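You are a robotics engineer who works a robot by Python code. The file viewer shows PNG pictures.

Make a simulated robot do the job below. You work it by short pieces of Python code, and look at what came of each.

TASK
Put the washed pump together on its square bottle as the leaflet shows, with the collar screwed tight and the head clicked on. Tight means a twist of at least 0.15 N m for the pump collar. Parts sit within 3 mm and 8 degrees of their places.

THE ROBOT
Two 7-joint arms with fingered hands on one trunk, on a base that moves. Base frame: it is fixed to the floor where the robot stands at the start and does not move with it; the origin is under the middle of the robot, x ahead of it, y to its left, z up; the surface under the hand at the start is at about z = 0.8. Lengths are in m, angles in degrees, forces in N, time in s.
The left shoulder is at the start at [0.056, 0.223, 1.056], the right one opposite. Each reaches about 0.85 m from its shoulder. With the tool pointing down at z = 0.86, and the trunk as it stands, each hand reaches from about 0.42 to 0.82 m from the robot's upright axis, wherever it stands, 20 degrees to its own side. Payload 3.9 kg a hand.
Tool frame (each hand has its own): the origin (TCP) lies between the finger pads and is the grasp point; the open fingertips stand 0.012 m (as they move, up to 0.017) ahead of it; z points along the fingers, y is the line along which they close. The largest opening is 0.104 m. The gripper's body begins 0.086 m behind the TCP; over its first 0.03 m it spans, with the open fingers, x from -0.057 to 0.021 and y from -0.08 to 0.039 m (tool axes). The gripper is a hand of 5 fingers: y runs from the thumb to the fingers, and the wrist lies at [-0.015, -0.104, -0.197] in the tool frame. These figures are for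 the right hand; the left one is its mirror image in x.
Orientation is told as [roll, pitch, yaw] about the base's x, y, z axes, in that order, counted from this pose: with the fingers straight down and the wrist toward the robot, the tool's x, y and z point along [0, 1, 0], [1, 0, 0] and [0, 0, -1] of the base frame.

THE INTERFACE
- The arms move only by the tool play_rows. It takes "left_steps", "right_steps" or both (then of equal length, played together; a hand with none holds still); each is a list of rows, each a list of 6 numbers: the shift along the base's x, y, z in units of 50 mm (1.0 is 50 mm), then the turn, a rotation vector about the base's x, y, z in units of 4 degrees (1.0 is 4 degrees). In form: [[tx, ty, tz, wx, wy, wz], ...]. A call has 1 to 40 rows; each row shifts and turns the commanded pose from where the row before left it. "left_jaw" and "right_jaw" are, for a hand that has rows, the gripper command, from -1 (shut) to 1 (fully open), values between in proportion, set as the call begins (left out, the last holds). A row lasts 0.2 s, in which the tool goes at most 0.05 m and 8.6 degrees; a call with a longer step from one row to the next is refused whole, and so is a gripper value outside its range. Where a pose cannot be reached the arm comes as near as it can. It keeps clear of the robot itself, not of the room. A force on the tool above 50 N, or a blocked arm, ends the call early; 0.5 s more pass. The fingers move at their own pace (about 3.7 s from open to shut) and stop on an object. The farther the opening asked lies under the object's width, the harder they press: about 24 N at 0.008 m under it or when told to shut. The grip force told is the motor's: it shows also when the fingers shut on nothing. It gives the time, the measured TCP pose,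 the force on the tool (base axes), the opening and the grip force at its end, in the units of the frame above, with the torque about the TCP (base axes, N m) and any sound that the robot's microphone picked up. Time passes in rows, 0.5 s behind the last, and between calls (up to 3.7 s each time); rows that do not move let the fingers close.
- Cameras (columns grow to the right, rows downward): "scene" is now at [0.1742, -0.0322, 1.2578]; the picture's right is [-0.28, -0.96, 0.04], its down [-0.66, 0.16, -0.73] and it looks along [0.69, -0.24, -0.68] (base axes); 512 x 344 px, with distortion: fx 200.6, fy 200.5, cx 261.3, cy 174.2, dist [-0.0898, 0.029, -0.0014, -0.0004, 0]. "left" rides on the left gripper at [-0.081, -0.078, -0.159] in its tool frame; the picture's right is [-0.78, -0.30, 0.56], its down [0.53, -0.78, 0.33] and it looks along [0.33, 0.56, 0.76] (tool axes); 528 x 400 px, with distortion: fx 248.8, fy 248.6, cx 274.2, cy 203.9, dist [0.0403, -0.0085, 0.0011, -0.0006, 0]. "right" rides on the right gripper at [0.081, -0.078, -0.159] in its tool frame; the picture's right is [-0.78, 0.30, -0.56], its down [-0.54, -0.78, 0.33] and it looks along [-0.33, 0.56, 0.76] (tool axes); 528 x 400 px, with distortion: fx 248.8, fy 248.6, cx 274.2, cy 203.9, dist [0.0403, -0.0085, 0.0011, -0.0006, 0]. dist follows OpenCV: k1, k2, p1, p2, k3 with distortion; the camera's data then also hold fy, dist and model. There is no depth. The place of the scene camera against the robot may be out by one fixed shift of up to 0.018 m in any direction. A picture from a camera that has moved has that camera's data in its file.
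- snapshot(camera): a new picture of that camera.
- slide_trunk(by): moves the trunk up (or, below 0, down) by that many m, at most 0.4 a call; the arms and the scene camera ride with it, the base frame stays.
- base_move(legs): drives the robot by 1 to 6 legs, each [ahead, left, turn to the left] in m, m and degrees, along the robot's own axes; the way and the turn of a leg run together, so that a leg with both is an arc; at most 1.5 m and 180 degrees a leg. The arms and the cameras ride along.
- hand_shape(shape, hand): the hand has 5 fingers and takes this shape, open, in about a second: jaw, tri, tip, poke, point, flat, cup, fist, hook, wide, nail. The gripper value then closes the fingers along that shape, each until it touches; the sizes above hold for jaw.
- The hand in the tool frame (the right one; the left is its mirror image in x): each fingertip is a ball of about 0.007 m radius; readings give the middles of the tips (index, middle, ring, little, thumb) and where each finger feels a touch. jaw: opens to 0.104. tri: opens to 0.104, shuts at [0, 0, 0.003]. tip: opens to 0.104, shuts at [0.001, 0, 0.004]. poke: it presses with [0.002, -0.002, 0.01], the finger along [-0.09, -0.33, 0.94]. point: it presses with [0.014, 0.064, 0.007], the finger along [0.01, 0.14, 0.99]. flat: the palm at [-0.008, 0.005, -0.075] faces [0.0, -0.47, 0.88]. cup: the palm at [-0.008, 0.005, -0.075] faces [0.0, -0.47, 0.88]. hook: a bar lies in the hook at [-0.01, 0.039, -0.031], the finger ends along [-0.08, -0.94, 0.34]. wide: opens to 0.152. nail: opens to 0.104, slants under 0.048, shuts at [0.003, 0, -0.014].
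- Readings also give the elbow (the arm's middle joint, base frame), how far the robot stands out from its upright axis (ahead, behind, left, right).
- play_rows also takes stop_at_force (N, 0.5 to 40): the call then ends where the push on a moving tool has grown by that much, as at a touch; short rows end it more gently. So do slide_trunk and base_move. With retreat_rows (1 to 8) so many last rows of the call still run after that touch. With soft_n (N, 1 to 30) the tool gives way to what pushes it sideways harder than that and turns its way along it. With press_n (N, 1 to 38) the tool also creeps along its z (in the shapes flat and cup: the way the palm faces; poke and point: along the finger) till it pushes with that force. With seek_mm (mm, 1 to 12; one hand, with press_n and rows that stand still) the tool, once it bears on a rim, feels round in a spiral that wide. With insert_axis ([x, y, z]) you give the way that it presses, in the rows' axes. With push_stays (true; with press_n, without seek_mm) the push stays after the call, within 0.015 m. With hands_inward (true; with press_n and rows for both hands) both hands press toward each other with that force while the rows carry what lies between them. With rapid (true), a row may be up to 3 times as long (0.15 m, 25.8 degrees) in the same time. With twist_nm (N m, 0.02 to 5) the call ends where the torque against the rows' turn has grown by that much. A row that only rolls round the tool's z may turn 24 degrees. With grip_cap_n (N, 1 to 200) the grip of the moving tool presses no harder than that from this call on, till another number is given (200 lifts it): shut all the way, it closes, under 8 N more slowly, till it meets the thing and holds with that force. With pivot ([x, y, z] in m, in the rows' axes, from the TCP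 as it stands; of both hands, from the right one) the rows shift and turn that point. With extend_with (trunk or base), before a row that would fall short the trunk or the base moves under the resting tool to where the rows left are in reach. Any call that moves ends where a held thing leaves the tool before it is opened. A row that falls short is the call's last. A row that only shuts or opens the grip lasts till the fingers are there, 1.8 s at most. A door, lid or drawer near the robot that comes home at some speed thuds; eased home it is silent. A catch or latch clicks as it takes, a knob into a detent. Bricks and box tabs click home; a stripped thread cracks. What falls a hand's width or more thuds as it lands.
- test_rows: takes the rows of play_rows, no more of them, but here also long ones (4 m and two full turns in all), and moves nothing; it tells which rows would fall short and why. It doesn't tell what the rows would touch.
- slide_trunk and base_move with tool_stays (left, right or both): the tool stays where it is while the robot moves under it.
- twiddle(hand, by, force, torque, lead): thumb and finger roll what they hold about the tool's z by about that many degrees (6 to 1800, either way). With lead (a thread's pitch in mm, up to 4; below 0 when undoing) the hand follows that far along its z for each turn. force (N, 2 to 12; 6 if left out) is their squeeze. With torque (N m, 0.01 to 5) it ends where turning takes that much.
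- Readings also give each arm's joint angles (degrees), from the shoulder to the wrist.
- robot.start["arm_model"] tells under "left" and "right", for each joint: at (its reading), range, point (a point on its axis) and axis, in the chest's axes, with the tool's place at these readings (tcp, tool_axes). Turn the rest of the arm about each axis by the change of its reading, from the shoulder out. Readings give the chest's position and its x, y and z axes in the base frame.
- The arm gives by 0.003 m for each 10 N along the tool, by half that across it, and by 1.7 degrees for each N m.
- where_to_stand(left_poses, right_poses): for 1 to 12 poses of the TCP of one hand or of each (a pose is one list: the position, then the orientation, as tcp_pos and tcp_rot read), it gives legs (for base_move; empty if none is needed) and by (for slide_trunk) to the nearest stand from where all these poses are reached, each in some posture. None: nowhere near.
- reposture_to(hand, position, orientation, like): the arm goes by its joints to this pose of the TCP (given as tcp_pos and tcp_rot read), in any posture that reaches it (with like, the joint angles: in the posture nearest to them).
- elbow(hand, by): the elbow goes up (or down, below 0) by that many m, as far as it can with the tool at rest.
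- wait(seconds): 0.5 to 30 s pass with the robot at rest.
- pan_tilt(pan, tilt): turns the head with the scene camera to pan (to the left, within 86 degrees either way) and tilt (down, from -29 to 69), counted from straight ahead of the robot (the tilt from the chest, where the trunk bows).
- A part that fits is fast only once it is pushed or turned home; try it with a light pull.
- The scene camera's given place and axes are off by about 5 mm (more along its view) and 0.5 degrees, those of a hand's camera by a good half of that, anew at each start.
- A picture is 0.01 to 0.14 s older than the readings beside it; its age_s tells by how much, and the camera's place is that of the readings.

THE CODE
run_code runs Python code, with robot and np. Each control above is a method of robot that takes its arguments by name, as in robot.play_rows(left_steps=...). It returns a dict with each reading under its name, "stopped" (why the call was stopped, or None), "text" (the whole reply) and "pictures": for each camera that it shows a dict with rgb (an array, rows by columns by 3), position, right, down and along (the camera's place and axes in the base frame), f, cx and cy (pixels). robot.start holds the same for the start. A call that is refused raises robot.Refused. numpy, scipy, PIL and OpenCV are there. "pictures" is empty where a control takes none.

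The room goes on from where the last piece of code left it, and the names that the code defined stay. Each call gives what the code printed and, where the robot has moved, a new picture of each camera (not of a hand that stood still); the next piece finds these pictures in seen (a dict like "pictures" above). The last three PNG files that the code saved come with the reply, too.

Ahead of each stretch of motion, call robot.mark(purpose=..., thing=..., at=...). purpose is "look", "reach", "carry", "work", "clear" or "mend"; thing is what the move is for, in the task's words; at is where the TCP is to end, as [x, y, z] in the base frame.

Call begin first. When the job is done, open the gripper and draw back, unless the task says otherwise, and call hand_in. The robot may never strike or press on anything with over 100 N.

Request:
begin()

```text
The code runs in /workdir/runs/start0.
t: 0.0
left_tcp_pos: [0.5415, 0.0457, 1.0945]
left_tcp_rot: [0.1, 0.1, 0.0]
left_wrist_force: [-0.4, 0.3, 0.5]
left_moment: [0.0, -0.03, 0.0]
left_opening: 0.1037
left_grasp_force: 0.1
left_shape: jaw
left_fingertips: [[-0.0057, 0.058, 0.0035], [0.0108, 0.0584, 0.0042], [0.0284, 0.0605, 0.0001], [0.0424, 0.0573, -0.0192], [0.0, -0.0588, 0.0019]]
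left_joint angles: [104.6, 14.0, -51.6, 89.8, 55.6, -115.3, 57.2]
left_elbow: [0.3759, 0.2855, 1.0964]
right_tcp_pos: [0.4697, -0.3395, 1.1021]
right_tcp_rot: [0.2, 0.1, -0.1]
right_wrist_force: [-0.1, 0.7, -1.3]
right_moment: [0.03, -0.01, -0.03]
right_opening: 0.1037
right_grasp_force: 0.1
right_shape: jaw
right_fingertips: [[0.0059, 0.0583, 0.0033], [-0.0117, 0.0591, 0.0033], [-0.0284, 0.0586, 0.0006], [-0.0434, 0.0575, -0.0192], [0.0002, -0.0589, 0.002]]
right_joint angles: [94.4, 56.6, -31.7, 105.6, 73.1, -115.3, 33.8]
right_elbow: [0.2452, -0.4923, 1.0576]
trunk travel left (down, up): [-0.18, 0.212]
robot x, y, heading: [-0.006, 0.003, -0.1]
stands out: [0.617, 0.422, 0.36, 0.572]
chest position: [0.0186, -0.002, 1.0625]
chest axes: [[0.9869, 0.0002, -0.1615], [0.0, 1.0, 0.0014], [0.1615, -0.0014, 0.9869]]
head pan, tilt: [-16.6, 33.9]
at 0 s; pictures: scene, right, left
```

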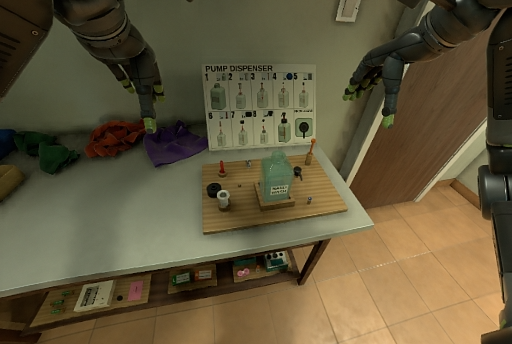

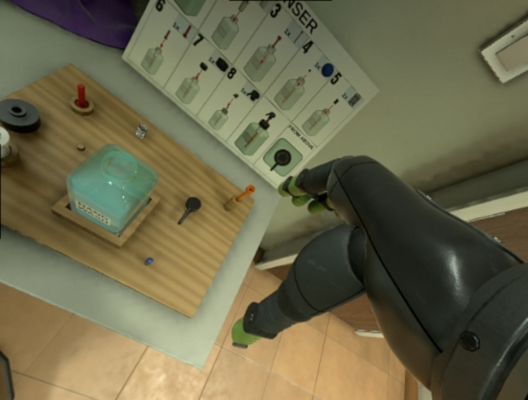

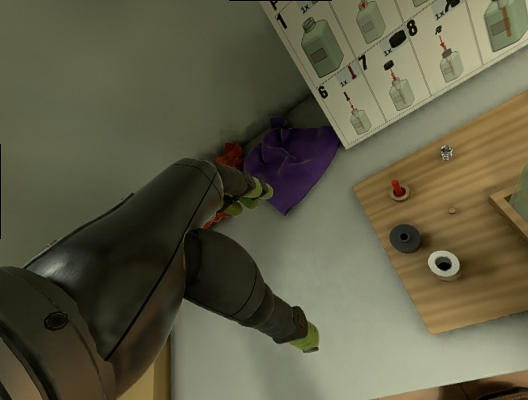

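```python
import numpy as np, cv2
from PIL import Image
print(robot.start.keys())
for k,v in robot.start.items():
    if k not in('pictures','text'): print(k,v)
P=robot.start['pictures']
for k,p in P.items():
    print(k,{a:b for a,b in p.items() if a!='rgb'})
def crop(p,box,s,name):
    im=Image.fromarray(p['rgb'] if isinstance(p,dict) else p).crop(box)
    im=im.resize((int(im.width*s),int(im.height*s)),Image.LANCZOS); im.save(name)
crop(P['scene'],(190,55,360,245),6,'a.png')
crop(P['right'],(110,0,400,200),4.5,'b.png')
crop(P['left'],(250,0,528,180),4.5,'c.png')
```

```text
dict_keys(['stopped', 'text', 't', 'left_tcp_pos', 'left_tcp_rot', 'left_wrist_force', 'left_moment', 'left_opening', 'left_grasp_force', 'left_shape', 'left_fingertips', 'left_joint angles', 'left_elbow', 'right_tcp_pos', 'right_tcp_rot', 'right_wrist_force', 'right_moment', 'right_opening', 'right_grasp_force', 'right_shape', 'right_fingertips', 'right_joint angles', 'right_elbow', 'trunk travel left (down, up)', 'robot x, y, heading', 'stands out', 'chest position', 'chest axes', 'head pan, tilt', 'pictures', 'arm_model'])
stopped None
t 0.0
left_tcp_pos [0.5415, 0.0457, 1.0945]
left_tcp_rot [0.1, 0.1, 0.0]
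left_wrist_force [-0.4, 0.3, 0.5]
left_moment [0.0, -0.03, 0.0]
left_opening 0.1037
left_grasp_force 0.1
left_shape jaw
left_fingertips [[-0.0057, 0.058, 0.0035], [0.0108, 0.0584, 0.0042], [0.0284, 0.0605, 0.0001], [0.0424, 0.0573, -0.0192], [0.0, -0.0588, 0.0019]]
left_joint angles [104.6, 14.0, -51.6, 89.8, 55.6, -115.3, 57.2]
left_elbow [0.3759, 0.2855, 1.0964]
right_tcp_pos [0.4697, -0.3395, 1.1021]
right_tcp_rot [0.2, 0.1, -0.1]
right_wrist_force [-0.1, 0.7, -1.3]
right_moment [0.03, -0.01, -0.03]
right_opening 0.1037
right_grasp_force 0.1
right_shape jaw
right_fingertips [[0.0059, 0.0583, 0.0033], [-0.0117, 0.0591, 0.0033], [-0.0284, 0.0586, 0.0006], [-0.0434, 0.0575, -0.0192], [0.0002, -0.0589, 0.002]]
right_joint angles [94.4, 56.6, -31.7, 105.6, 73.1, -115.3, 33.8]
right_elbow [0.2452, -0.4923, 1.0576]
trunk travel left (down, up) [-0.18, 0.212]
robot x, y, heading [-0.006, 0.003, -0.1]
stands out [0.617, 0.422, 0.36, 0.572]
chest position [0.0186, -0.002, 1.0625]
chest axes [[0.9869, 0.0002, -0.1615], [0.0, 1.0, 0.0014], [0.1615, -0.0014, 0.9869]]
head pan, tilt [-16.6, 33.9]
arm_model {'left': {'at': [104.56, 14.01, -51.57, 89.83, 55.61, -115.33, 57.18], 'range': [[-66.0, 170.0], [-23.0, 147.0], [-147.0, 147.0], [2.0, 144.0], [-164.0, 164.0], [-115.0, 115.0], [-172.0, 172.0]], 'point': [[0.0377, 0.155, 0.0001], [0.0377, 0.2245, 0.0], [0.1299, 0.2483, 0.0242], [0.3457, 0.2887, 0.0935], [0.3672, 0.2202, 0.1614], [0.3731, 0.0642, 0.2953], [0.4129, 0.0641, 0.2573]], 'axis': [[-0.0002, -1.0, 0.0014], [-0.2535, 0.0014, 0.9673], [-0.9386, -0.2421, -0.2457], [0.344, -0.6041, -0.7188], [-0.0285, 0.7585, -0.6511], [-0.5802, -0.5429, -0.6071], [-0.7235, 0.0013, 0.6903]], 'slides': [False, False, False, False, False, False, False], 'tcp': [0.5082, 0.0489, 0.1176], 'tool_axes':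 [[0.0002, 1.0, -0.0017], [0.9867, 0.0001, 0.1624], [0.1624, -0.0017, -0.9867]]}, 'right': {'at': [94.36, 56.6, -31.69, 105.64, 73.14, -115.31, 33.82], 'range': [[-66.0, 170.0], [-23.0, 147.0], [-147.0, 147.0], [2.0, 144.0], [-164.0, 164.0], [-115.0, 115.0], [-172.0, 172.0]], 'point': [[0.0376, -0.152, 0.0006], [0.0376, -0.2216, 0.0007], [0.0915, -0.3036, 0.005], [0.2247, -0.4893, 0.0328], [0.2575, -0.4549, 0.1195], [0.3005, -0.3512, 0.2917], [0.3403, -0.3513, 0.2537]], 'axis': [[-0.0002, -1.0, 0.0014], [0.0782, -0.0014, -0.9969], [0.5486, -0.8349, 0.0442], [-0.7494, -0.4676, 0.4688], [0.2092, 0.5046, 0.8376], [0.3839, -0.8302, 0.4043], [0.7236, -0.0015, -0.6903]], 'slides': [False, False, False, False, False, False, False], 'tcp': [0.4356, -0.3365, 0.114], 'tool_axes': [[0.0002, 1.0, -0.0019], [0.9867, 0.0001, 0.1625], [0.1625, -0.0019, -0.9867]]}}
scene {'position': array([ 0.1742, -0.0322,  1.2578]), 'right': array([-0.2819, -0.9584,  0.0448]), 'down': array([-0.6619,  0.1605, -0.7322]), 'along': array([ 0.6946, -0.236 , -0.6796]), 'f': 200.6, 'cx': 261.3, 'cy': 174.2, 'fy': 200.5, 'dist': array([-0.0898,  0.029 , -0.0014, -0.0004,  0.    ]), 'model': 'radial', 'age_s': 0.022}
right {'position': array([ 0.3909, -0.2592,  1.2611]), 'right': array([ 0.2963, -0.7758,  0.5571]), 'down': array([-0.7767, -0.5352, -0.3321]), 'along': array([ 0.5558, -0.3343, -0.7611]), 'f': 248.8, 'cx': 274.2, 'cy': 203.9, 'fy': 248.6, 'dist': array([ 0.0403, -0.0085,  0.0011, -0.0006,  0.    ]), 'model': 'radial', 'age_s': 0.026}
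left {'position': array([ 0.4628, -0.0361,  1.2528]), 'right': array([-0.2967, -0.7752, -0.5576]), 'down': array([-0.7769,  0.5356, -0.3313]), 'along': array([ 0.5554,  0.3349, -0.7612]), 'f': 248.8, 'cx': 274.2, 'cy': 203.9, 'fy': 248.6, 'dist': array([ 0.0403, -0.0085,  0.0011, -0.0006,  0.    ]), 'model': 'radial', 'age_s': 0.034}
at 0 s; pictures: a.png, b.png, c.png
```

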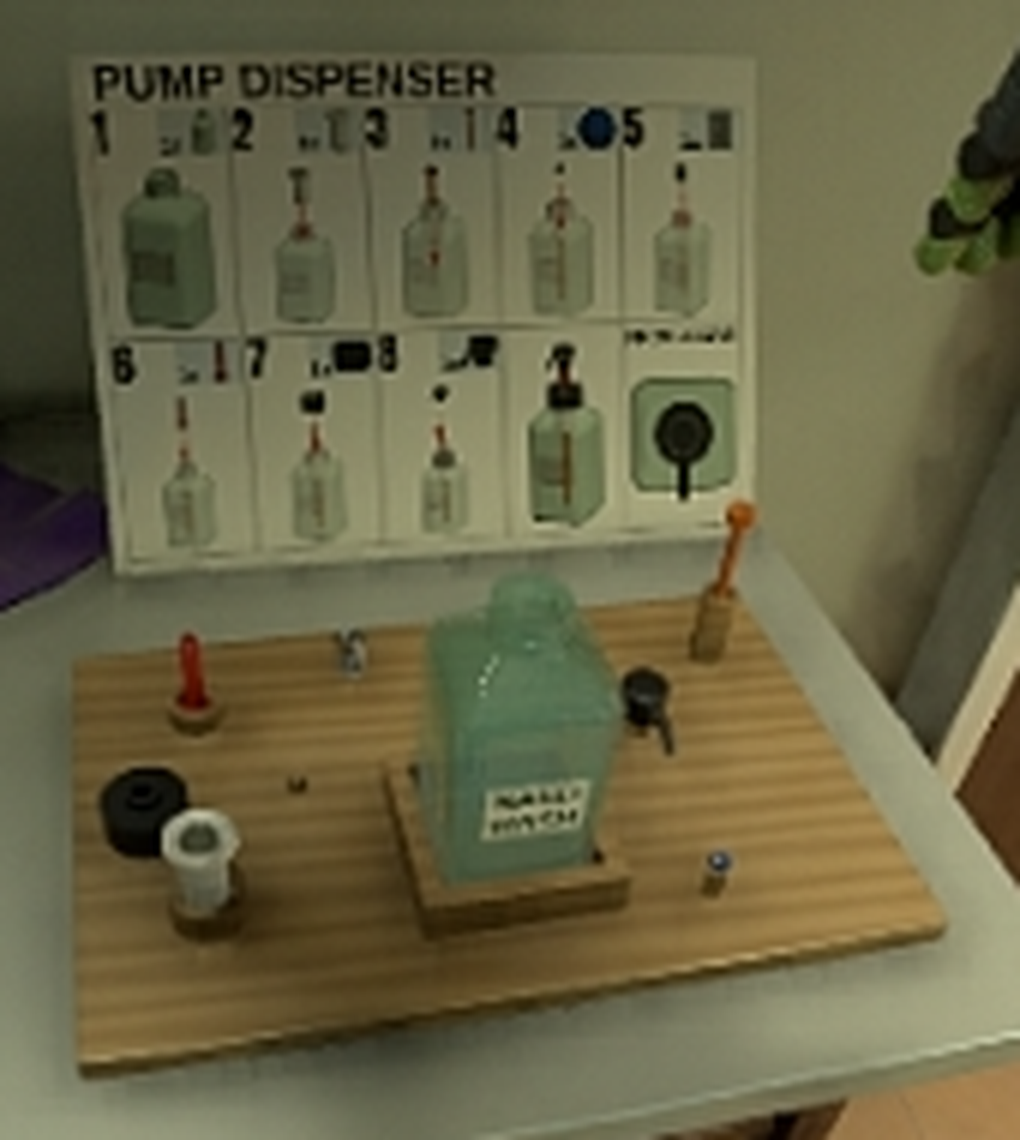

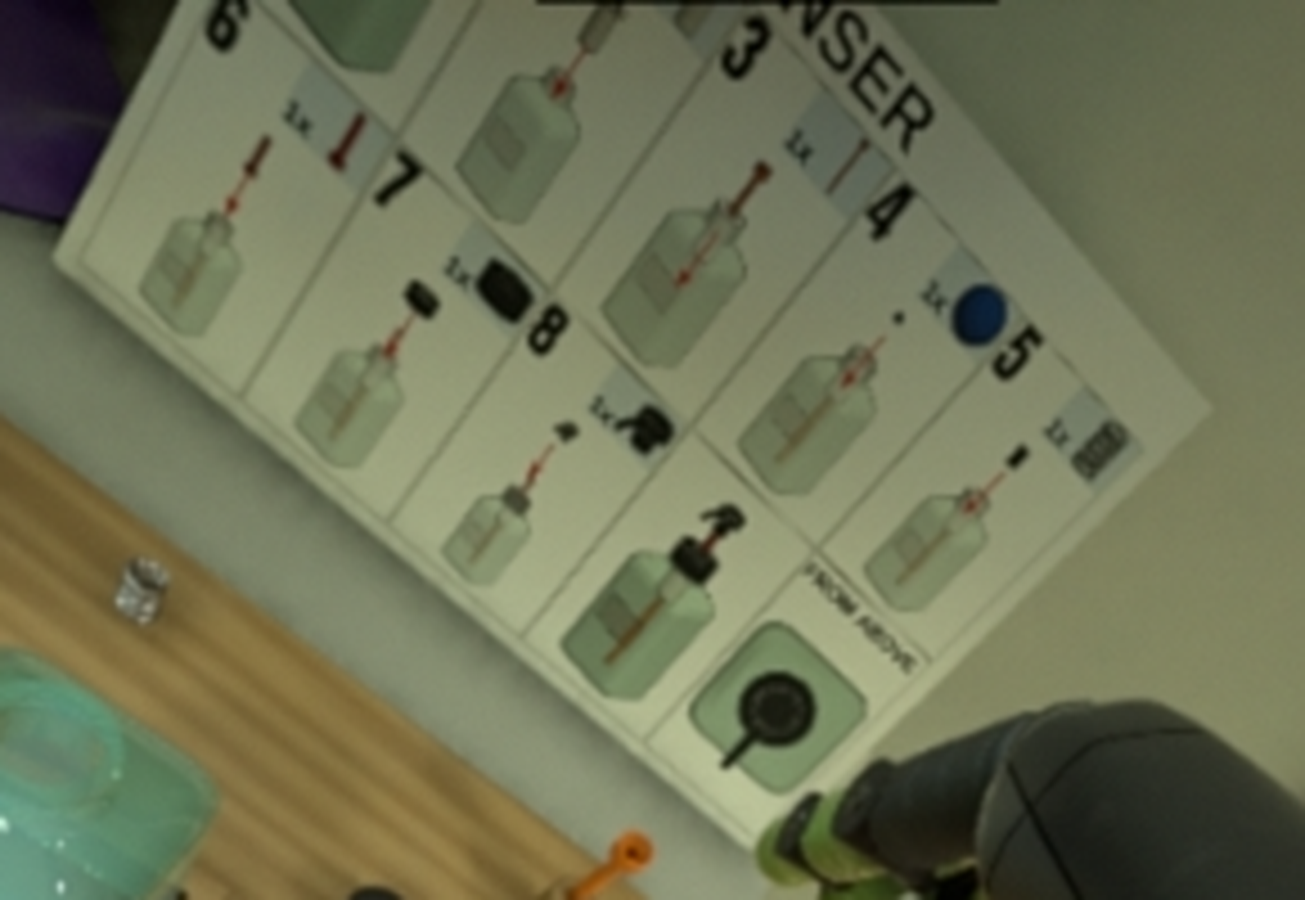

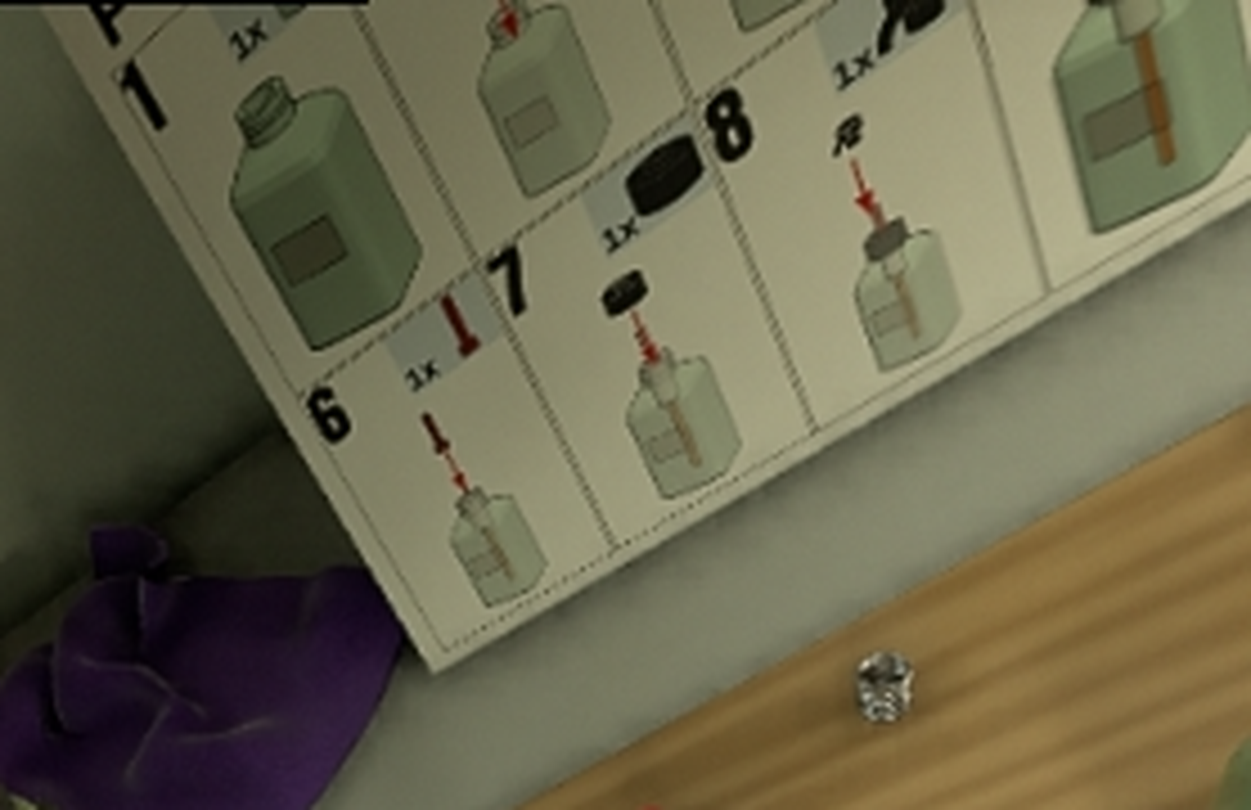

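```python
def snap(cam,n=6):
    ims=[]
    for i in range(n):
        r=robot.snapshot(camera=cam); p=r['pictures'][cam]; ims.append(p['rgb'].astype(float))
    p=dict(p); p['rgb']=np.clip(np.mean(ims,0),0,255).round().astype(np.uint8); return p
S0=snap('scene',10);R0=snap('right',10);L0=snap('left',10)
from PIL import ImageDraw
def crop(p,box,s,name,gain=1.0,pts=None,grid=True):
    a=np.clip(255*(p['rgb']/255.)**(1/gain),0,255).astype(np.uint8)
    im=Image.fromarray(a).crop(box)
    im=im.resize((int(im.width*s),int(im.height*s)),Image.BICUBIC)
    d=ImageDraw.Draw(im)
    if grid:
        st=10 if s>=5 else 20
        for u in range((box[0]//st+1)*st,box[2],st):
            x=(u-box[0]+.5)*s; d.line([x,0,x,8],fill=(255,255,0)); d.text((x-8,9),str(u),fill=(255,255,0))
        for v in range((box[1]//st+1)*st,box[3],st):
            y=(v-box[1]+.5)*s; d.line([0,y,8,y],fill=(255,255,0)); d.text((10,y-5),str(v),fill=(255,255,0))
    if pts is not None:
        for q in pts:
            x=(q[0]-box[0]+.5)*s;y=(q[1]-box[1]+.5)*s
            d.ellipse([x-1,y-1,x+1,y+1],fill=(255,0,255))
    im.save(name)
crop(S0,(195,130,355,240),8,'a.png',1.3)
crop(R0,(0,60,270,330),4.5,'b.png',1.3)
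crop(L0,(370,130,528,300),7,'c.png',1.3)
```

```text
at 0 s; pictures: a.png, b.png, c.png
```

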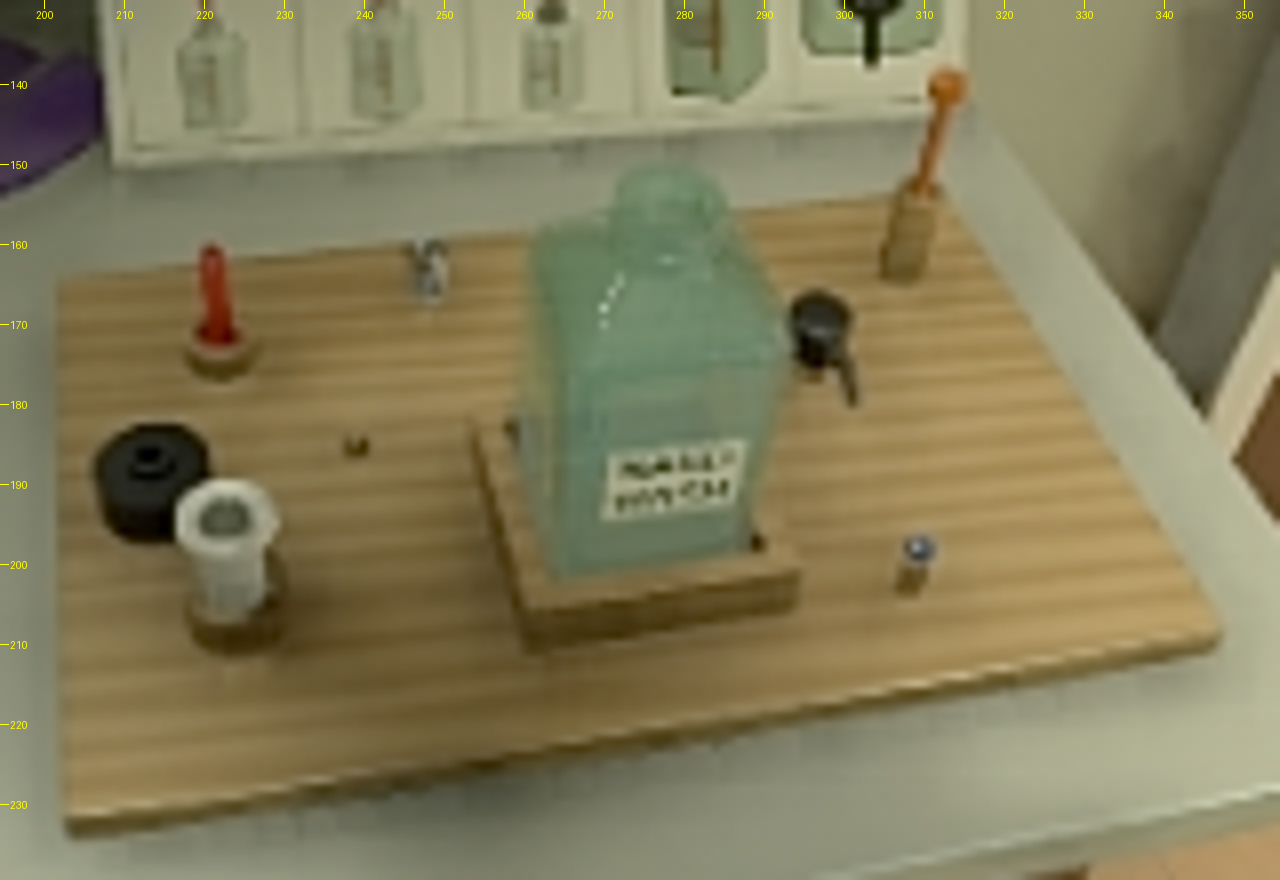

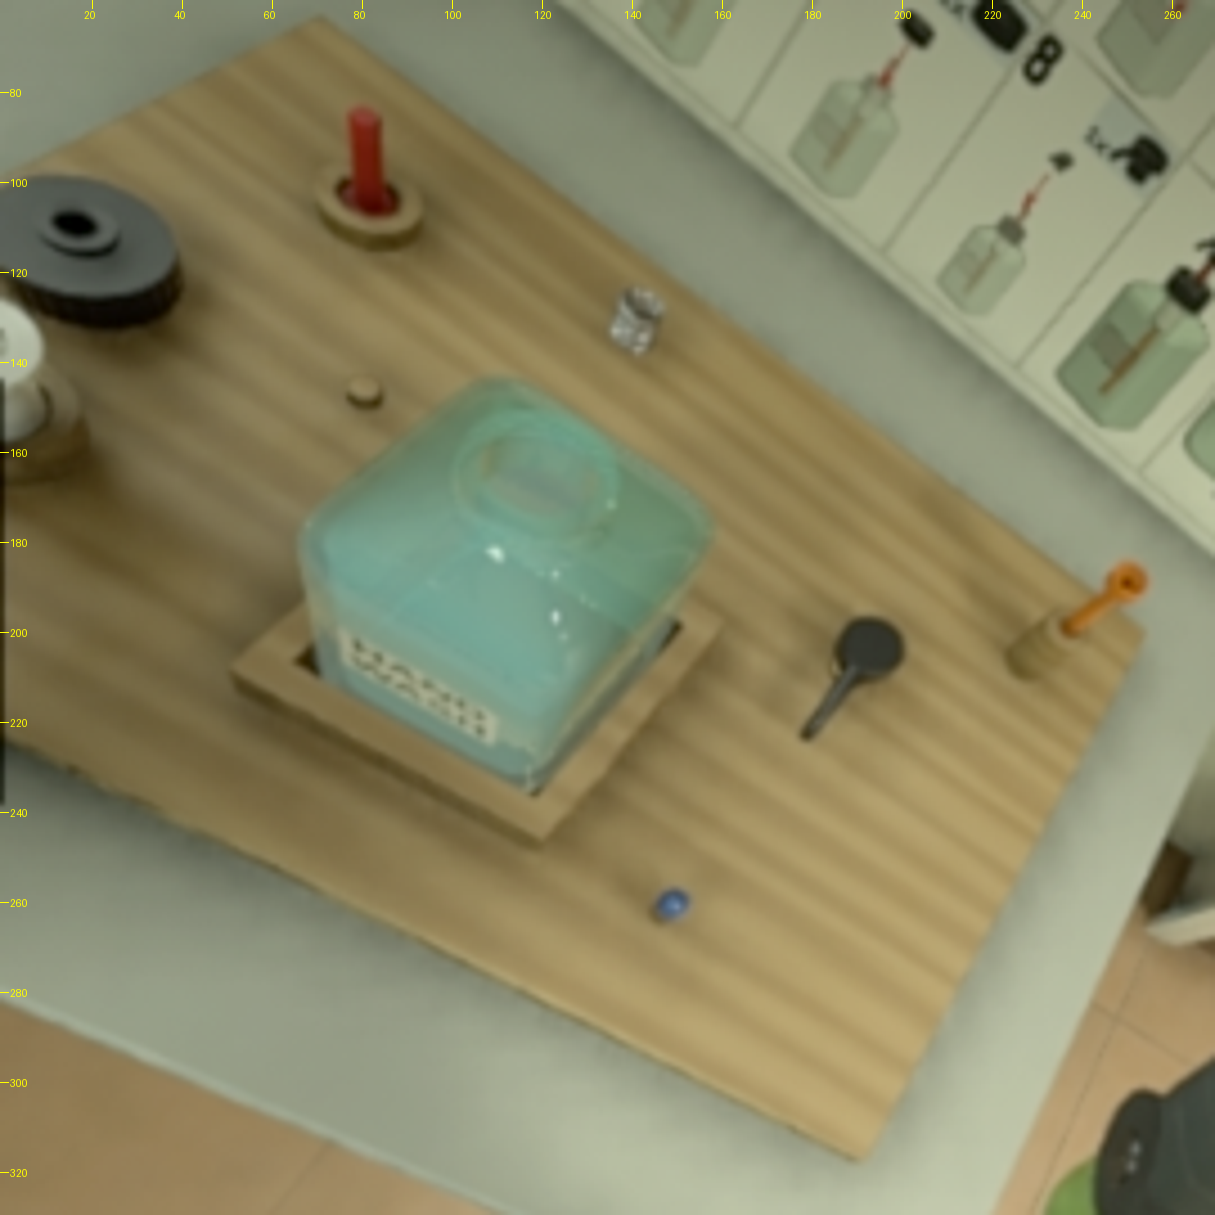

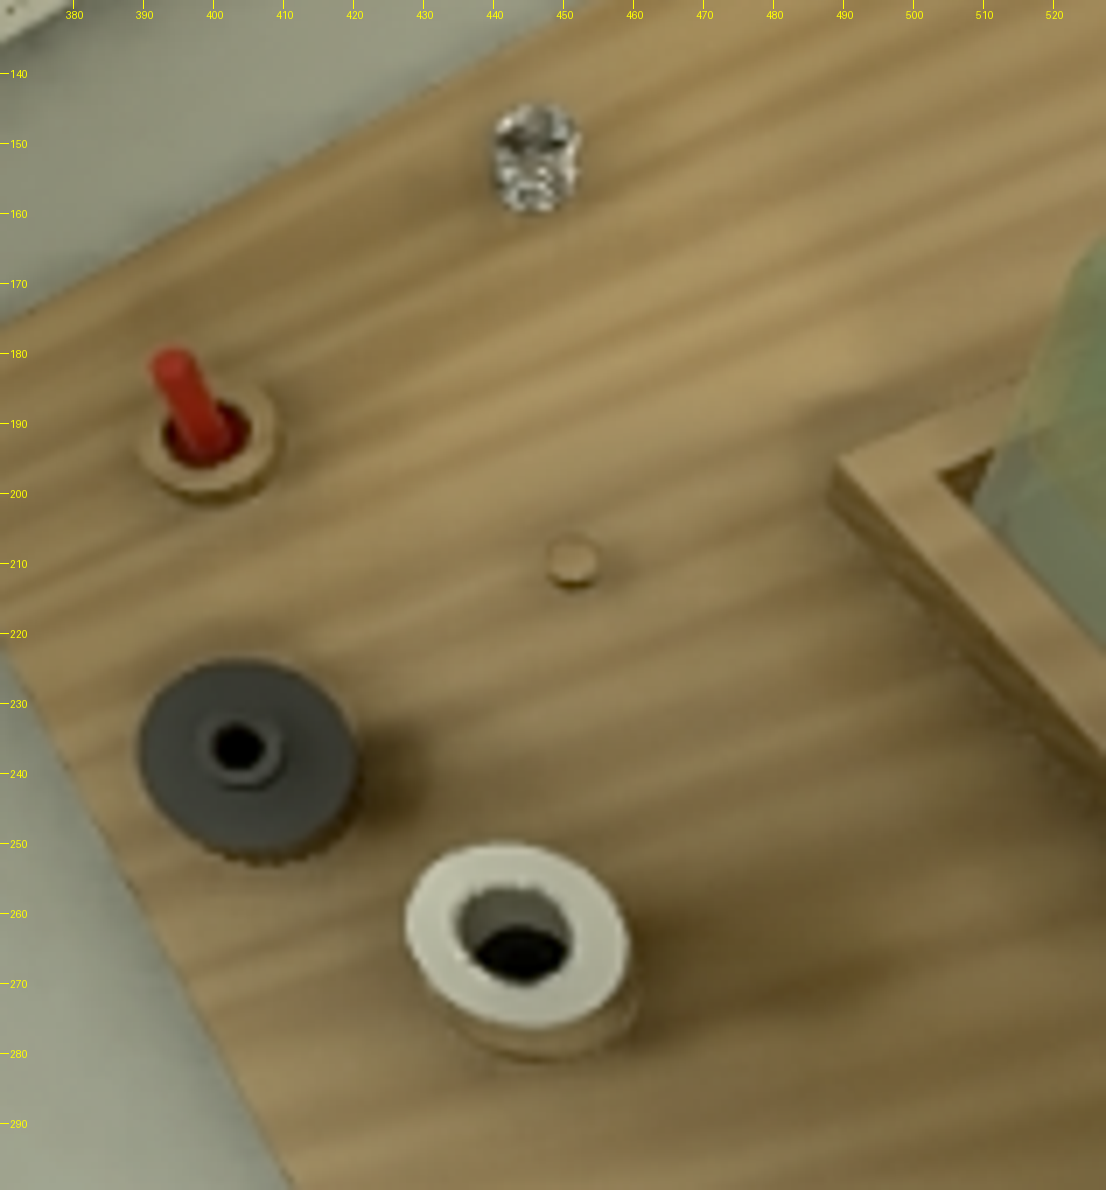

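```python
from scipy.spatial.transform import Rotation as Rot
from scipy.optimize import least_squares
np.set_printoptions(precision=4,suppress=True,linewidth=160)
def Kof(p): return np.array([[p['f'],0,p['cx']],[0,p['fy'],p['cy']],[0,0,1.]])
def Rc(p):
    M=np.array([p['right'],p['down'],p['along']]).T
    U,_,V=np.linalg.svd(M); return U@V
def ray(p,uv):
    n=cv2.undistortPointsIter(np.array([[uv]],float),Kof(p),np.array(p['dist'],float),None,None,(3,50,1e-9))[0,0]
    d=Rc(p)@np.array([n[0],n[1],1]); return np.array(p['position'],float),d/np.linalg.norm(d)
def proj(p,X):
    X=np.atleast_2d(np.array(X,float)); c=(X-np.array(p['position']))@Rc(p)
    uv,_=cv2.projectPoints(c.reshape(-1,1,3),np.zeros(3),np.zeros(3),Kof(p),np.array(p['dist'],float)); return uv[:,0]
def tri(obs):
    A=np.zeros((3,3));b=np.zeros(3)
    for p,uv in obs:
        o,d=ray(p,uv);M=np.eye(3)-np.outer(d,d);A+=M;b+=M@o
    X=np.linalg.solve(A,b)
    return X,[ (proj(p,X)[0]-uv).round(1).tolist() for p,uv in obs]
def atz(p,uv,z):
    o,d=ray(p,uv); return o+d*(z-o[2])/d[2]
def cp(box,s,x,y): return (box[0]+x/s-.5,box[1]+y/s-.5)
s=lambda x,y:(S0,cp((195,130),8,x,y)); r=lambda x,y:(R0,cp((0,60),4.5,x,y)); l=lambda x,y:(L0,cp((370,130),7,x,y))
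F={'piston top':[s(212,250),r(365,118),l(172,364)],
'collar top':[s(150,454),r(74,223),l(238,746)],
'housing top':[s(226,516),l(515,933)],
'peg':[s(356,441),r(364,389),l(572,559)],
'spring top':[s(429,248),r(641,303),l(535,128)],
'frame BL':[s(472,420),l(838,462)],
'frame FL':[s(528,615),r(231,670)],
'frame FR':[s(800,568),r(542,838)],
'ball':[s(919,548),r(673,903)],
'tube top':[s(947,84),r(1128,580)],
'head top':[s(820,311),r(871,648)],
'nozzle':[s(853,402),r(806,737)],
'neck':[s(670,200),r(540,472)],
'board BL':[s(58,280),r(320,16)],
'board FR':[s(1222,630),r(862,1158)],
'board BR':[s(940,192),r(1146,632)],
}
for k,o in F.items():
    print(k,*tri(o), tri(o[1:])[0] if len(o)==3 else '')
crop(S0,(198,60,322,155),10,'a.png',1.3,grid=False)
crop(R0,(215,85,325,195),10,'b.png',1.5,grid=False)
```

```text
piston top [ 0.6505 -0.0674  0.8726] [[1.1, 0.5], [-2.5, -0.6], [-1.7, -1.5]] [ 0.6502 -0.0689  0.8711]
collar top [ 0.58   -0.0331  0.843 ] [[1.3, 0.3], [-3.0, -0.4], [-2.1, -1.3]] [ 0.579  -0.0352  0.8436]
housing top [ 0.5181 -0.052   0.875 ] [[0.9, -0.2], [-1.8, 0.8]] 
peg [ 0.589  -0.1079  0.8231] [[1.0, 0.1], [-2.3, 0.3], [-2.3, -1.4]] [ 0.5879 -0.1097  0.8247]
spring top [ 0.6674 -0.1545  0.8454] [[0.8, 0.1], [-1.7, 0.3], [-1.7, -1.3]] [ 0.6666 -0.1557  0.8458]
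frame BL [ 0.5743 -0.1478  0.8406] [[0.8, -0.3], [-1.9, 1.1]] 
frame FL [ 0.4892 -0.1434  0.8301] [[0.3, 0.2], [-0.2, -0.7]] 
frame FR [ 0.4831 -0.2397  0.8329] [[0.3, 0.2], [-0.1, -0.7]] 
ball [ 0.4823 -0.2852  0.8314] [[0.2, 0.1], [-0.1, -0.4]] 
tube top [ 0.6437 -0.3588  0.9119] [[-0.1, -0.1], [0.0, 0.2]] 
head top [ 0.596  -0.2948  0.8436] [[0.2, 0.1], [-0.1, -0.4]] 
nozzle [ 0.5558 -0.293   0.8319] [[0.2, 0.1], [-0.1, -0.4]] 
neck [ 0.5323 -0.1949  0.9632] [[0.2, 0.2], [-0.1, -0.7]] 
board BL [ 0.7219 -0.0041  0.8121] [[0.3, 0.4], [-0.2, -1.1]] 
board FR [ 0.4365 -0.3919  0.806 ] [[-0.1, -0.0], [0.1, 0.2]] 
board BR [ 0.6975 -0.4077  0.8098] [[-0.0, -0.0], [0.0, 0.1]]
at 0 s; pictures: a.png, b.png
```

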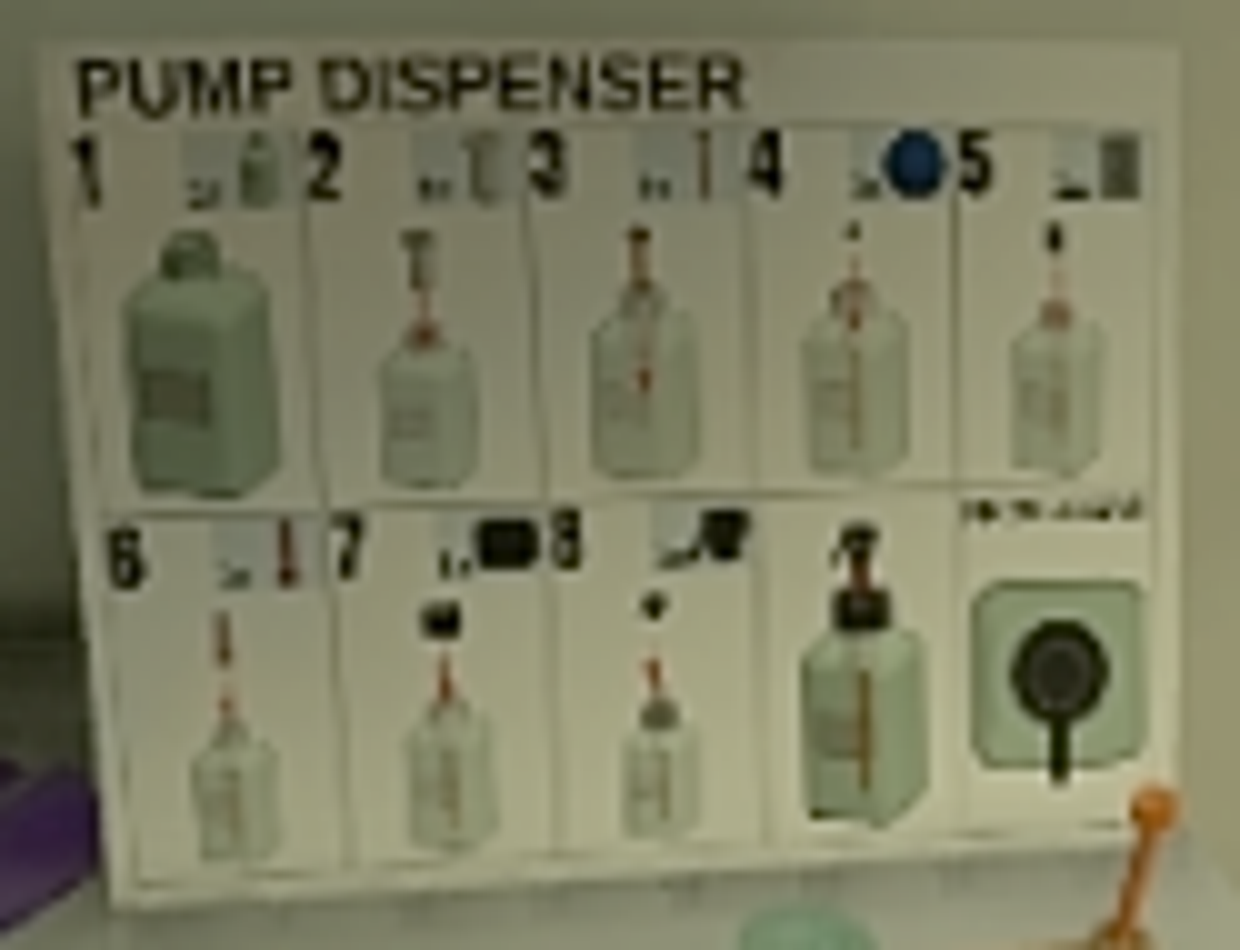

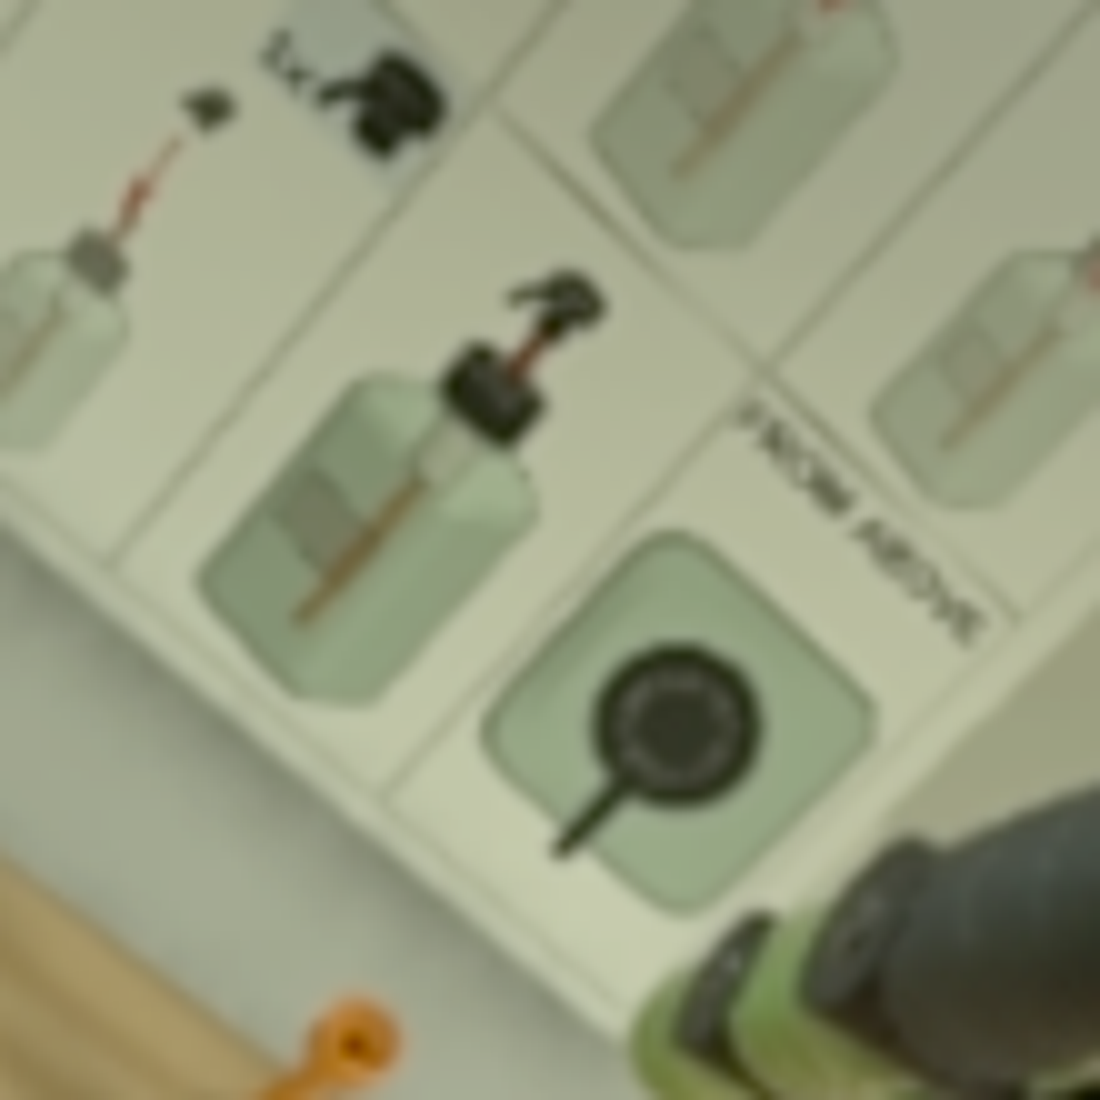

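```python
B0=np.array([[0,1,0],[1,0,0],[0,0,-1.]]).T
def Rof(rpy): return Rot.from_euler('xyz',rpy,degrees=True)
def toolR(rpy): return Rof(rpy).as_matrix()@B0
last=robot.start
def pose(h,r=None):
    r=r or last; return np.array(r[h+'_tcp_pos']),np.array(r[h+'_tcp_rot'])
def longrows(h,wps):
    p,o=pose(h); rows=[]
    for q,e in wps:
        rows.append(list((np.array(q)-p)/.05)+list((Rof(e)*Rof(o).inv()).as_rotvec(degrees=True)/4)); p,o=np.array(q),e
    return [[float(x) for x in r] for r in rows]
def test(h,wps):
    r=robot.test_rows(**{h+'_steps':longrows(h,wps)}); return r['text']
for yaw in (0,-30,-45,-60,-75,-90):
    e=[0,0,yaw]
    print('L',yaw,test('left',[([.518,-.052,.93],e),([.518,-.052,.87],e),([.518,-.052,1.04],e),([.532,-.195,1.04],e),([.532,-.195,.97],e),([.532,-.195,1.03],e),([.667,-.155,1.0],e),([.667,-.155,.84],e)]))
for yaw in (0,30,45,60,75,90):
    e=[0,0,yaw]
    print('R',yaw,test('right',[([.644,-.359,.98],e),([.644,-.359,.90],e),([.644,-.359,1.08],e),([.532,-.195,1.08],e),([.532,-.195,.97],e),([.532,-.195,1.03],e),([.482,-.285,1.0],e),([.482,-.285,.83],e)]))
# sizes
def size(p,a,b,z): return np.linalg.norm(atz(p,a[1],z)-atz(p,b[1],z))
def circ(obs,z):
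    Q=np.array([atz(p,uv,z)[:2] for p,uv in obs]); f=least_squares(lambda v:np.linalg.norm(Q-v[:2],axis=1)-v[2],[*Q.mean(0),.01]); return f.x[:2],2*f.x[2]
print('flange',circ([l(405,915),l(505,842),l(629,945),l(530,1027)],.875))
print('bore',circ([l(456,925),l(510,886),l(572,940),l(520,984)],.875))
print('collar',circ([l(138,745),l(240,659),l(357,760),l(255,850)],.840))
print('collar hole',circ([l(212,746),l(238,723),l(265,746),l(238,770)],.843))
print('head',circ([r(837,648),r(871,617),r(905,648),r(871,681)],.843))
print('tube',circ([r(1108,580),r(1128,561),r(1148,580),r(1128,600)],.912))
print('neck',circ([r(462,465),r(535,412),r(618,475),r(545,535)],.963),circ([r(480,465),r(535,428),r(602,480),r(545,520)],.963))
```

```text
L 0 left hand would fall short: row 7, 8 (row 7: the arm would meet the robot's body; short by 0.044 m and 0.0 degrees; another posture of the arm reaches the last pose; with extend_with the robot looks for a place from which the rows are in reach)
left fingertips at the last pose, as now bent (base frame): [[0.724, -0.16, 0.838], [0.725, -0.143, 0.837], [0.726, -0.126, 0.841], [0.723, -0.111, 0.86], [0.607, -0.154, 0.839]]
L -30 every row is in reach
left fingertips at the last pose, as now bent (base frame): [[0.713, -0.188, 0.838], [0.722, -0.174, 0.837], [0.732, -0.16, 0.841], [0.737, -0.145, 0.86], [0.615, -0.124, 0.839]]
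L -45 left hand would fall short: row 7 (row 7: joint 2 at its end (1 is at the shoulder); short by 0.01 m and 0.0 degrees; another posture of the arm reaches the last pose; with extend_with the robot looks for a place from which the rows are in reach)
left fingertips at the last pose, as now bent (base frame): [[0.702, -0.199, 0.838], [0.715, -0.188, 0.837], [0.728, -0.176, 0.841], [0.736, -0.164, 0.86], [0.624, -0.112, 0.839]]
L -60 left hand would fall short: row 7, 8 (row 7: joint 2 at its end (1 is at the shoulder); short by 0.031 m and 0.0 degrees; the last pose is in reach with the trunk moved by -0.05 m; with extend_with the robot looks for a place from which the rows are in reach)
left fingertips at the last pose, as now bent (base frame): [[0.689, -0.207, 0.838], [0.705, -0.199, 0.837], [0.72, -0.192, 0.841], [0.731, -0.182, 0.86], [0.636, -0.103, 0.839]]
L -75 left hand would fall short: row 7, 8 (row 7: the arm would meet the robot's body; short by 0.063 m and 0.0 degrees; the last pose is in reach with the trunk moved by -0.1 m; with extend_with the robot looks for a place from which the rows are in reach)
left fingertips at the last pose, as now bent (base frame): [[0.675, -0.211, 0.838], [0.692, -0.208, 0.837], [0.708, -0.205, 0.841], [0.722, -0.198, 0.86], [0.65, -0.097, 0.839]]
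L -90 left hand would fall short: row 7, 8 (row 7: joint 2 at its end (1 is at the shoulder); short by 0.104 m and 0.0 degrees; no clear posture reaches the last pose from here; it does with the base 0.1 m ahead and 0.0 to the left and the trunk moved by -0.15; with extend_with the robot looks for a place from which the rows are in reach)
left fingertips at the last pose, as now bent (base frame): [[0.66, -0.212, 0.838], [0.677, -0.213, 0.837], [0.694, -0.214, 0.841], [0.709, -0.211, 0.86], [0.666, -0.095, 0.839]]
R 0 every row is in reach
right fingertips at the last pose, as now bent (base frame): [[0.538, -0.278, 0.828], [0.539, -0.295, 0.827], [0.539, -0.312, 0.831], [0.537, -0.327, 0.85], [0.421, -0.284, 0.829]]
R 30 every row is in reach
right fingertips at the last pose, as now bent (base frame): [[0.527, -0.25, 0.828], [0.537, -0.264, 0.827], [0.545, -0.279, 0.831], [0.551, -0.293, 0.85], [0.429, -0.314, 0.829]]
R 45 every row is in reach
right fingertips at the last pose, as now bent (base frame): [[0.517, -0.239, 0.828], [0.53, -0.25, 0.827], [0.542, -0.262, 0.831], [0.551, -0.274, 0.85], [0.439, -0.326, 0.829]]
R 60 right hand would fall short: row 3 (row 3: the arm is stretched; short by 0.007 m and 0.0 degrees; another posture of the arm reaches the last pose; with extend_with the robot looks for a place from which the rows are in reach)
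right fingertips at the last pose, as now bent (base frame): [[0.504, -0.231, 0.828], [0.519, -0.238, 0.827], [0.534, -0.247, 0.831], [0.546, -0.256, 0.85], [0.451, -0.335, 0.829]]
R 75 right hand would fall short: row 3 (row 3: the arm is stretched; short by 0.107 m and 0.0 degrees; another posture of the arm reaches the last pose; with extend_with the robot looks for a place from which the rows are in reach)
right fingertips at the last pose, as now bent (base frame): [[0.489, -0.226, 0.828], [0.506, -0.23, 0.827], [0.523, -0.234, 0.831], [0.536, -0.24, 0.85], [0.465, -0.341, 0.829]]
R 90 right hand would fall short: row 1, 2, 3, 4 (row 1: the arm is stretched; short by 0.021 m and 8.0 degrees; another posture of the arm reaches the last pose; with extend_with the robot looks for a place from which the rows are in reach)
right fingertips at the last pose, as now bent (base frame): [[0.474, -0.226, 0.828], [0.491, -0.225, 0.827], [0.508, -0.225, 0.831], [0.523, -0.227, 0.85], [0.48, -0.343, 0.829]]
flange (array([ 0.5182, -0.054 ]), np.float64(0.031980919069364525))
bore (array([ 0.518 , -0.0538]), np.float64(0.016769238430765998))
collar (array([ 0.5759, -0.0346]), np.float64(0.041539831796107055))
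collar hole (array([ 0.5768, -0.0344]), np.float64(0.010119618692478476))
head (array([ 0.5955, -0.2958]), np.float64(0.02682519999464135))
tube (array([ 0.6439, -0.3588]), np.float64(0.01764809062551681))
neck (array([ 0.532, -0.196]), np.float64(0.0333009634448627)) (array([ 0.5318, -0.1961]), np.float64(0.025413704004140756))
at 0 s; pictures: scene
```

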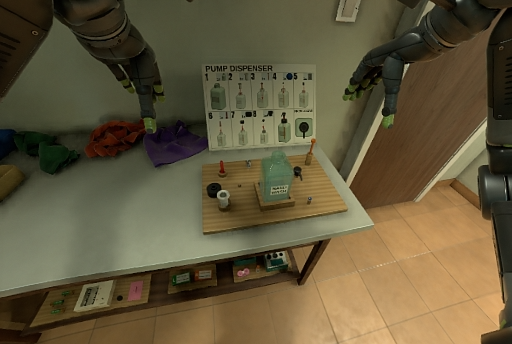

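```python
S0['cam']='scene';R0['cam']='right';L0['cam']='left'
CAL={c:np.zeros(6) for c in('scene','left','right')}
def cor(p,cal=None):
    v=(cal or CAL)[p['cam']]; R=Rc(p); q=dict(p)
    q['position']=np.array(p['position'])+R@v[:3]; R2=R@Rot.from_rotvec(v[3:]).as_matrix()
    if cal is None and 'dv' in p:
        q['position']=q['position']+p['dv'][:3]; R2=Rot.from_rotvec(p['dv'][3:]).as_matrix()@R2
    q['right'],q['down'],q['along']=R2.T; return q
F['leaf BL']=[s(113,165),(R0,cp((110,0),4.5,53,261)),(L0,cp((250,0),4.5,435,673))]
F['leaf TR']=[(S0,cp((198,60),10,1181,45)),(R0,cp((110,0),4.5,1214,408))]
def BA(sig=.4,show=True):
    names=[k for k in F if len(F[k])>1]; pics=[]
    for k in names:
        for p,_ in F[k]:
            if not any(p is q for q in pics): pics.append(p)
    cams=list(CAL); ob=[]
    for i,k in enumerate(names):
        for p,uv in F[k]:
            n=cv2.undistortPointsIter(np.array([[uv]],float),Kof(p),np.array(p['dist'],float),None,None,(3,50,1e-9))[0,0]
            ob.append((i,[j for j,q in enumerate(pics) if q is p][0],n,p['f']*W.get(k,1)))
    I=np.array([o[0] for o in ob]);J=np.array([o[1] for o in ob]);N=np.array([o[2] for o in ob]);f=np.array([o[3] for o in ob])
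    R=np.array([Rc(p) for p in pics]);O=np.array([p['position'] for p in pics]);C=np.array([cams.index(p['cam']) for p in pics])
    X0=np.array([tri([(cor(p),uv) for p,uv in F[k]])[0] for k in names]); n=len(pics)
    pri=np.array([[.009]*3+[.008]*3,[.0025]*3+[.005]*3,[.0025]*3+[.005]*3]); pp=np.array([.0004]*3+[.0012]*3)
    def un(v): return v[:18].reshape(3,6),v[18:18+6*n].reshape(n,6),v[18+6*n:].reshape(-1,3)
    def rep(v):
        c,d,X=un(v)
        Rt=Rot.from_rotvec(d[:,3:]).as_matrix()@R@Rot.from_rotvec(c[C,3:]).as_matrix(); Ot=O+np.einsum('nij,nj->ni',R,c[C,:3])+d[:,:3]
        q=np.einsum('nji,nj->ni',Rt[J],X[I]-Ot[J]); return (q[:,:2]/q[:,2:]-N)*f[:,None]
    def res(v):
        c,d,X=un(v); ex=[]
        for g in LEVEL:
            z=np.array([X[names.index(k),2] for k in g if k in names]); ex+=list((z-z.mean())/.0007)
        for k,ax,val,sg in KNOWN: ex.append((X[names.index(k),ax]-val)/sg)
        return np.r_[rep(v).ravel()/sig,(c/pri).ravel(),(d/pp).ravel(),ex]
    sol=least_squares(res,np.r_[np.array([CAL[c] for c in cams]).ravel(),np.zeros(6*n),X0.ravel()],loss='soft_l1',f_scale=2,x_scale=.001)
    c,d,X=un(sol.x); sd=un(np.sqrt(np.diag(np.linalg.inv(sol.jac.T@sol.jac))))
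    for i,k in enumerate(cams): CAL[k]=c[i]
    for j,p in enumerate(pics): p['dv']=d[j]
    e=rep(sol.x)
    for i,k in enumerate(names): PT[k]=X[i]
    if show:
        for i,k in enumerate(cams): print(k,(c[i,:3]*1e3).round(1),np.degrees(c[i,3:]).round(2),'sd',(sd[0][i,:3]*1e3).round(1))
        for i,k in enumerate(names): print(k,X[i],(sd[2][i]*1e3).round(1),np.linalg.norm(e[I==i],axis=1).round(1))
PT={};W={'neck':.5,'nozzle':.7,'spring top':.7};KNOWN=[]
LEVEL=[['board BL','board FR','board BR','board FL'],['frame BL','frame FL','frame FR','frame BR']]
F['board FL']=[s(68,820)]
BA()
crop(L0,(330,120,470,345),5,'a.png',1.3)
```

```text
scene [2.2 1.9 4.7] [ 0.11  0.11 -0.43] sd [3.3 4.5 4. ]
left [-0.5 -1.2  0.4] [ 0.05 -0.12 -0.04] sd [2.3 2.2 2.2]
right [-0.7  0.9 -0.8] [-0.12 -0.15  0.04] sd [2.3 2.3 2.1]
piston top [ 0.6507 -0.068   0.8706] [4.8 2.7 7.2] [0.3 0.1 0.2]
collar top [ 0.5794 -0.0341  0.8424] [3.8 3.  7.7] [0. 0. 0.]
housing top [ 0.5213 -0.0543  0.8683] [3.  2.7 7.3] [0.1 0. ]
peg [ 0.5884 -0.1087  0.8229] [3.9 2.5 7.9] [0.1 0.2 0.1]
spring top [ 0.6674 -0.155   0.8443] [5.2 2.5 7.7] [0.1 0.  0. ]
frame BL [ 0.5778 -0.1509  0.8367] [3.8 2.5 7.6] [0.6 0.2]
frame FL [ 0.4843 -0.1449  0.8369] [2.7 2.4 7.6] [0.1 0. ]
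frame FR [ 0.4789 -0.2396  0.8372] [2.7 2.8 7.6] [0.5 0.2]
ball [ 0.4776 -0.284   0.8385] [2.7 3.3 7.7] [0.1 0.1]
tube top [ 0.6377 -0.3564  0.9159] [5.2 4.4 7. ] [0.1 0.1]
head top [ 0.5896 -0.2937  0.8495] [4.2 3.5 7.9] [0.2 0.1]
nozzle [ 0.5499 -0.2917  0.8384] [3.8 3.5 8.3] [0.1 0. ]
neck [ 0.5282 -0.1952  0.9654] [3.3 2.4 6.1] [0. 0.]
board BL [ 0.7141 -0.0075  0.8165] [6.1 3.7 8.2] [0.1 0.1]
board FR [ 0.4326 -0.3875  0.8163] [2.6 4.9 8.2] [0.3 0.1]
board BR [ 0.6895 -0.4042  0.8165] [5.9 5.4 8.2] [0.1 0.1]
leaf BL [ 0.8012 -0.0385  0.8084] [8.1 3.4 9.1] [0.3 0.1 0.1]
leaf TR [ 0.8919 -0.4621  1.0743] [14.4  8.   5.7] [0.2 0.1]
at 0 s; pictures: a.png
```

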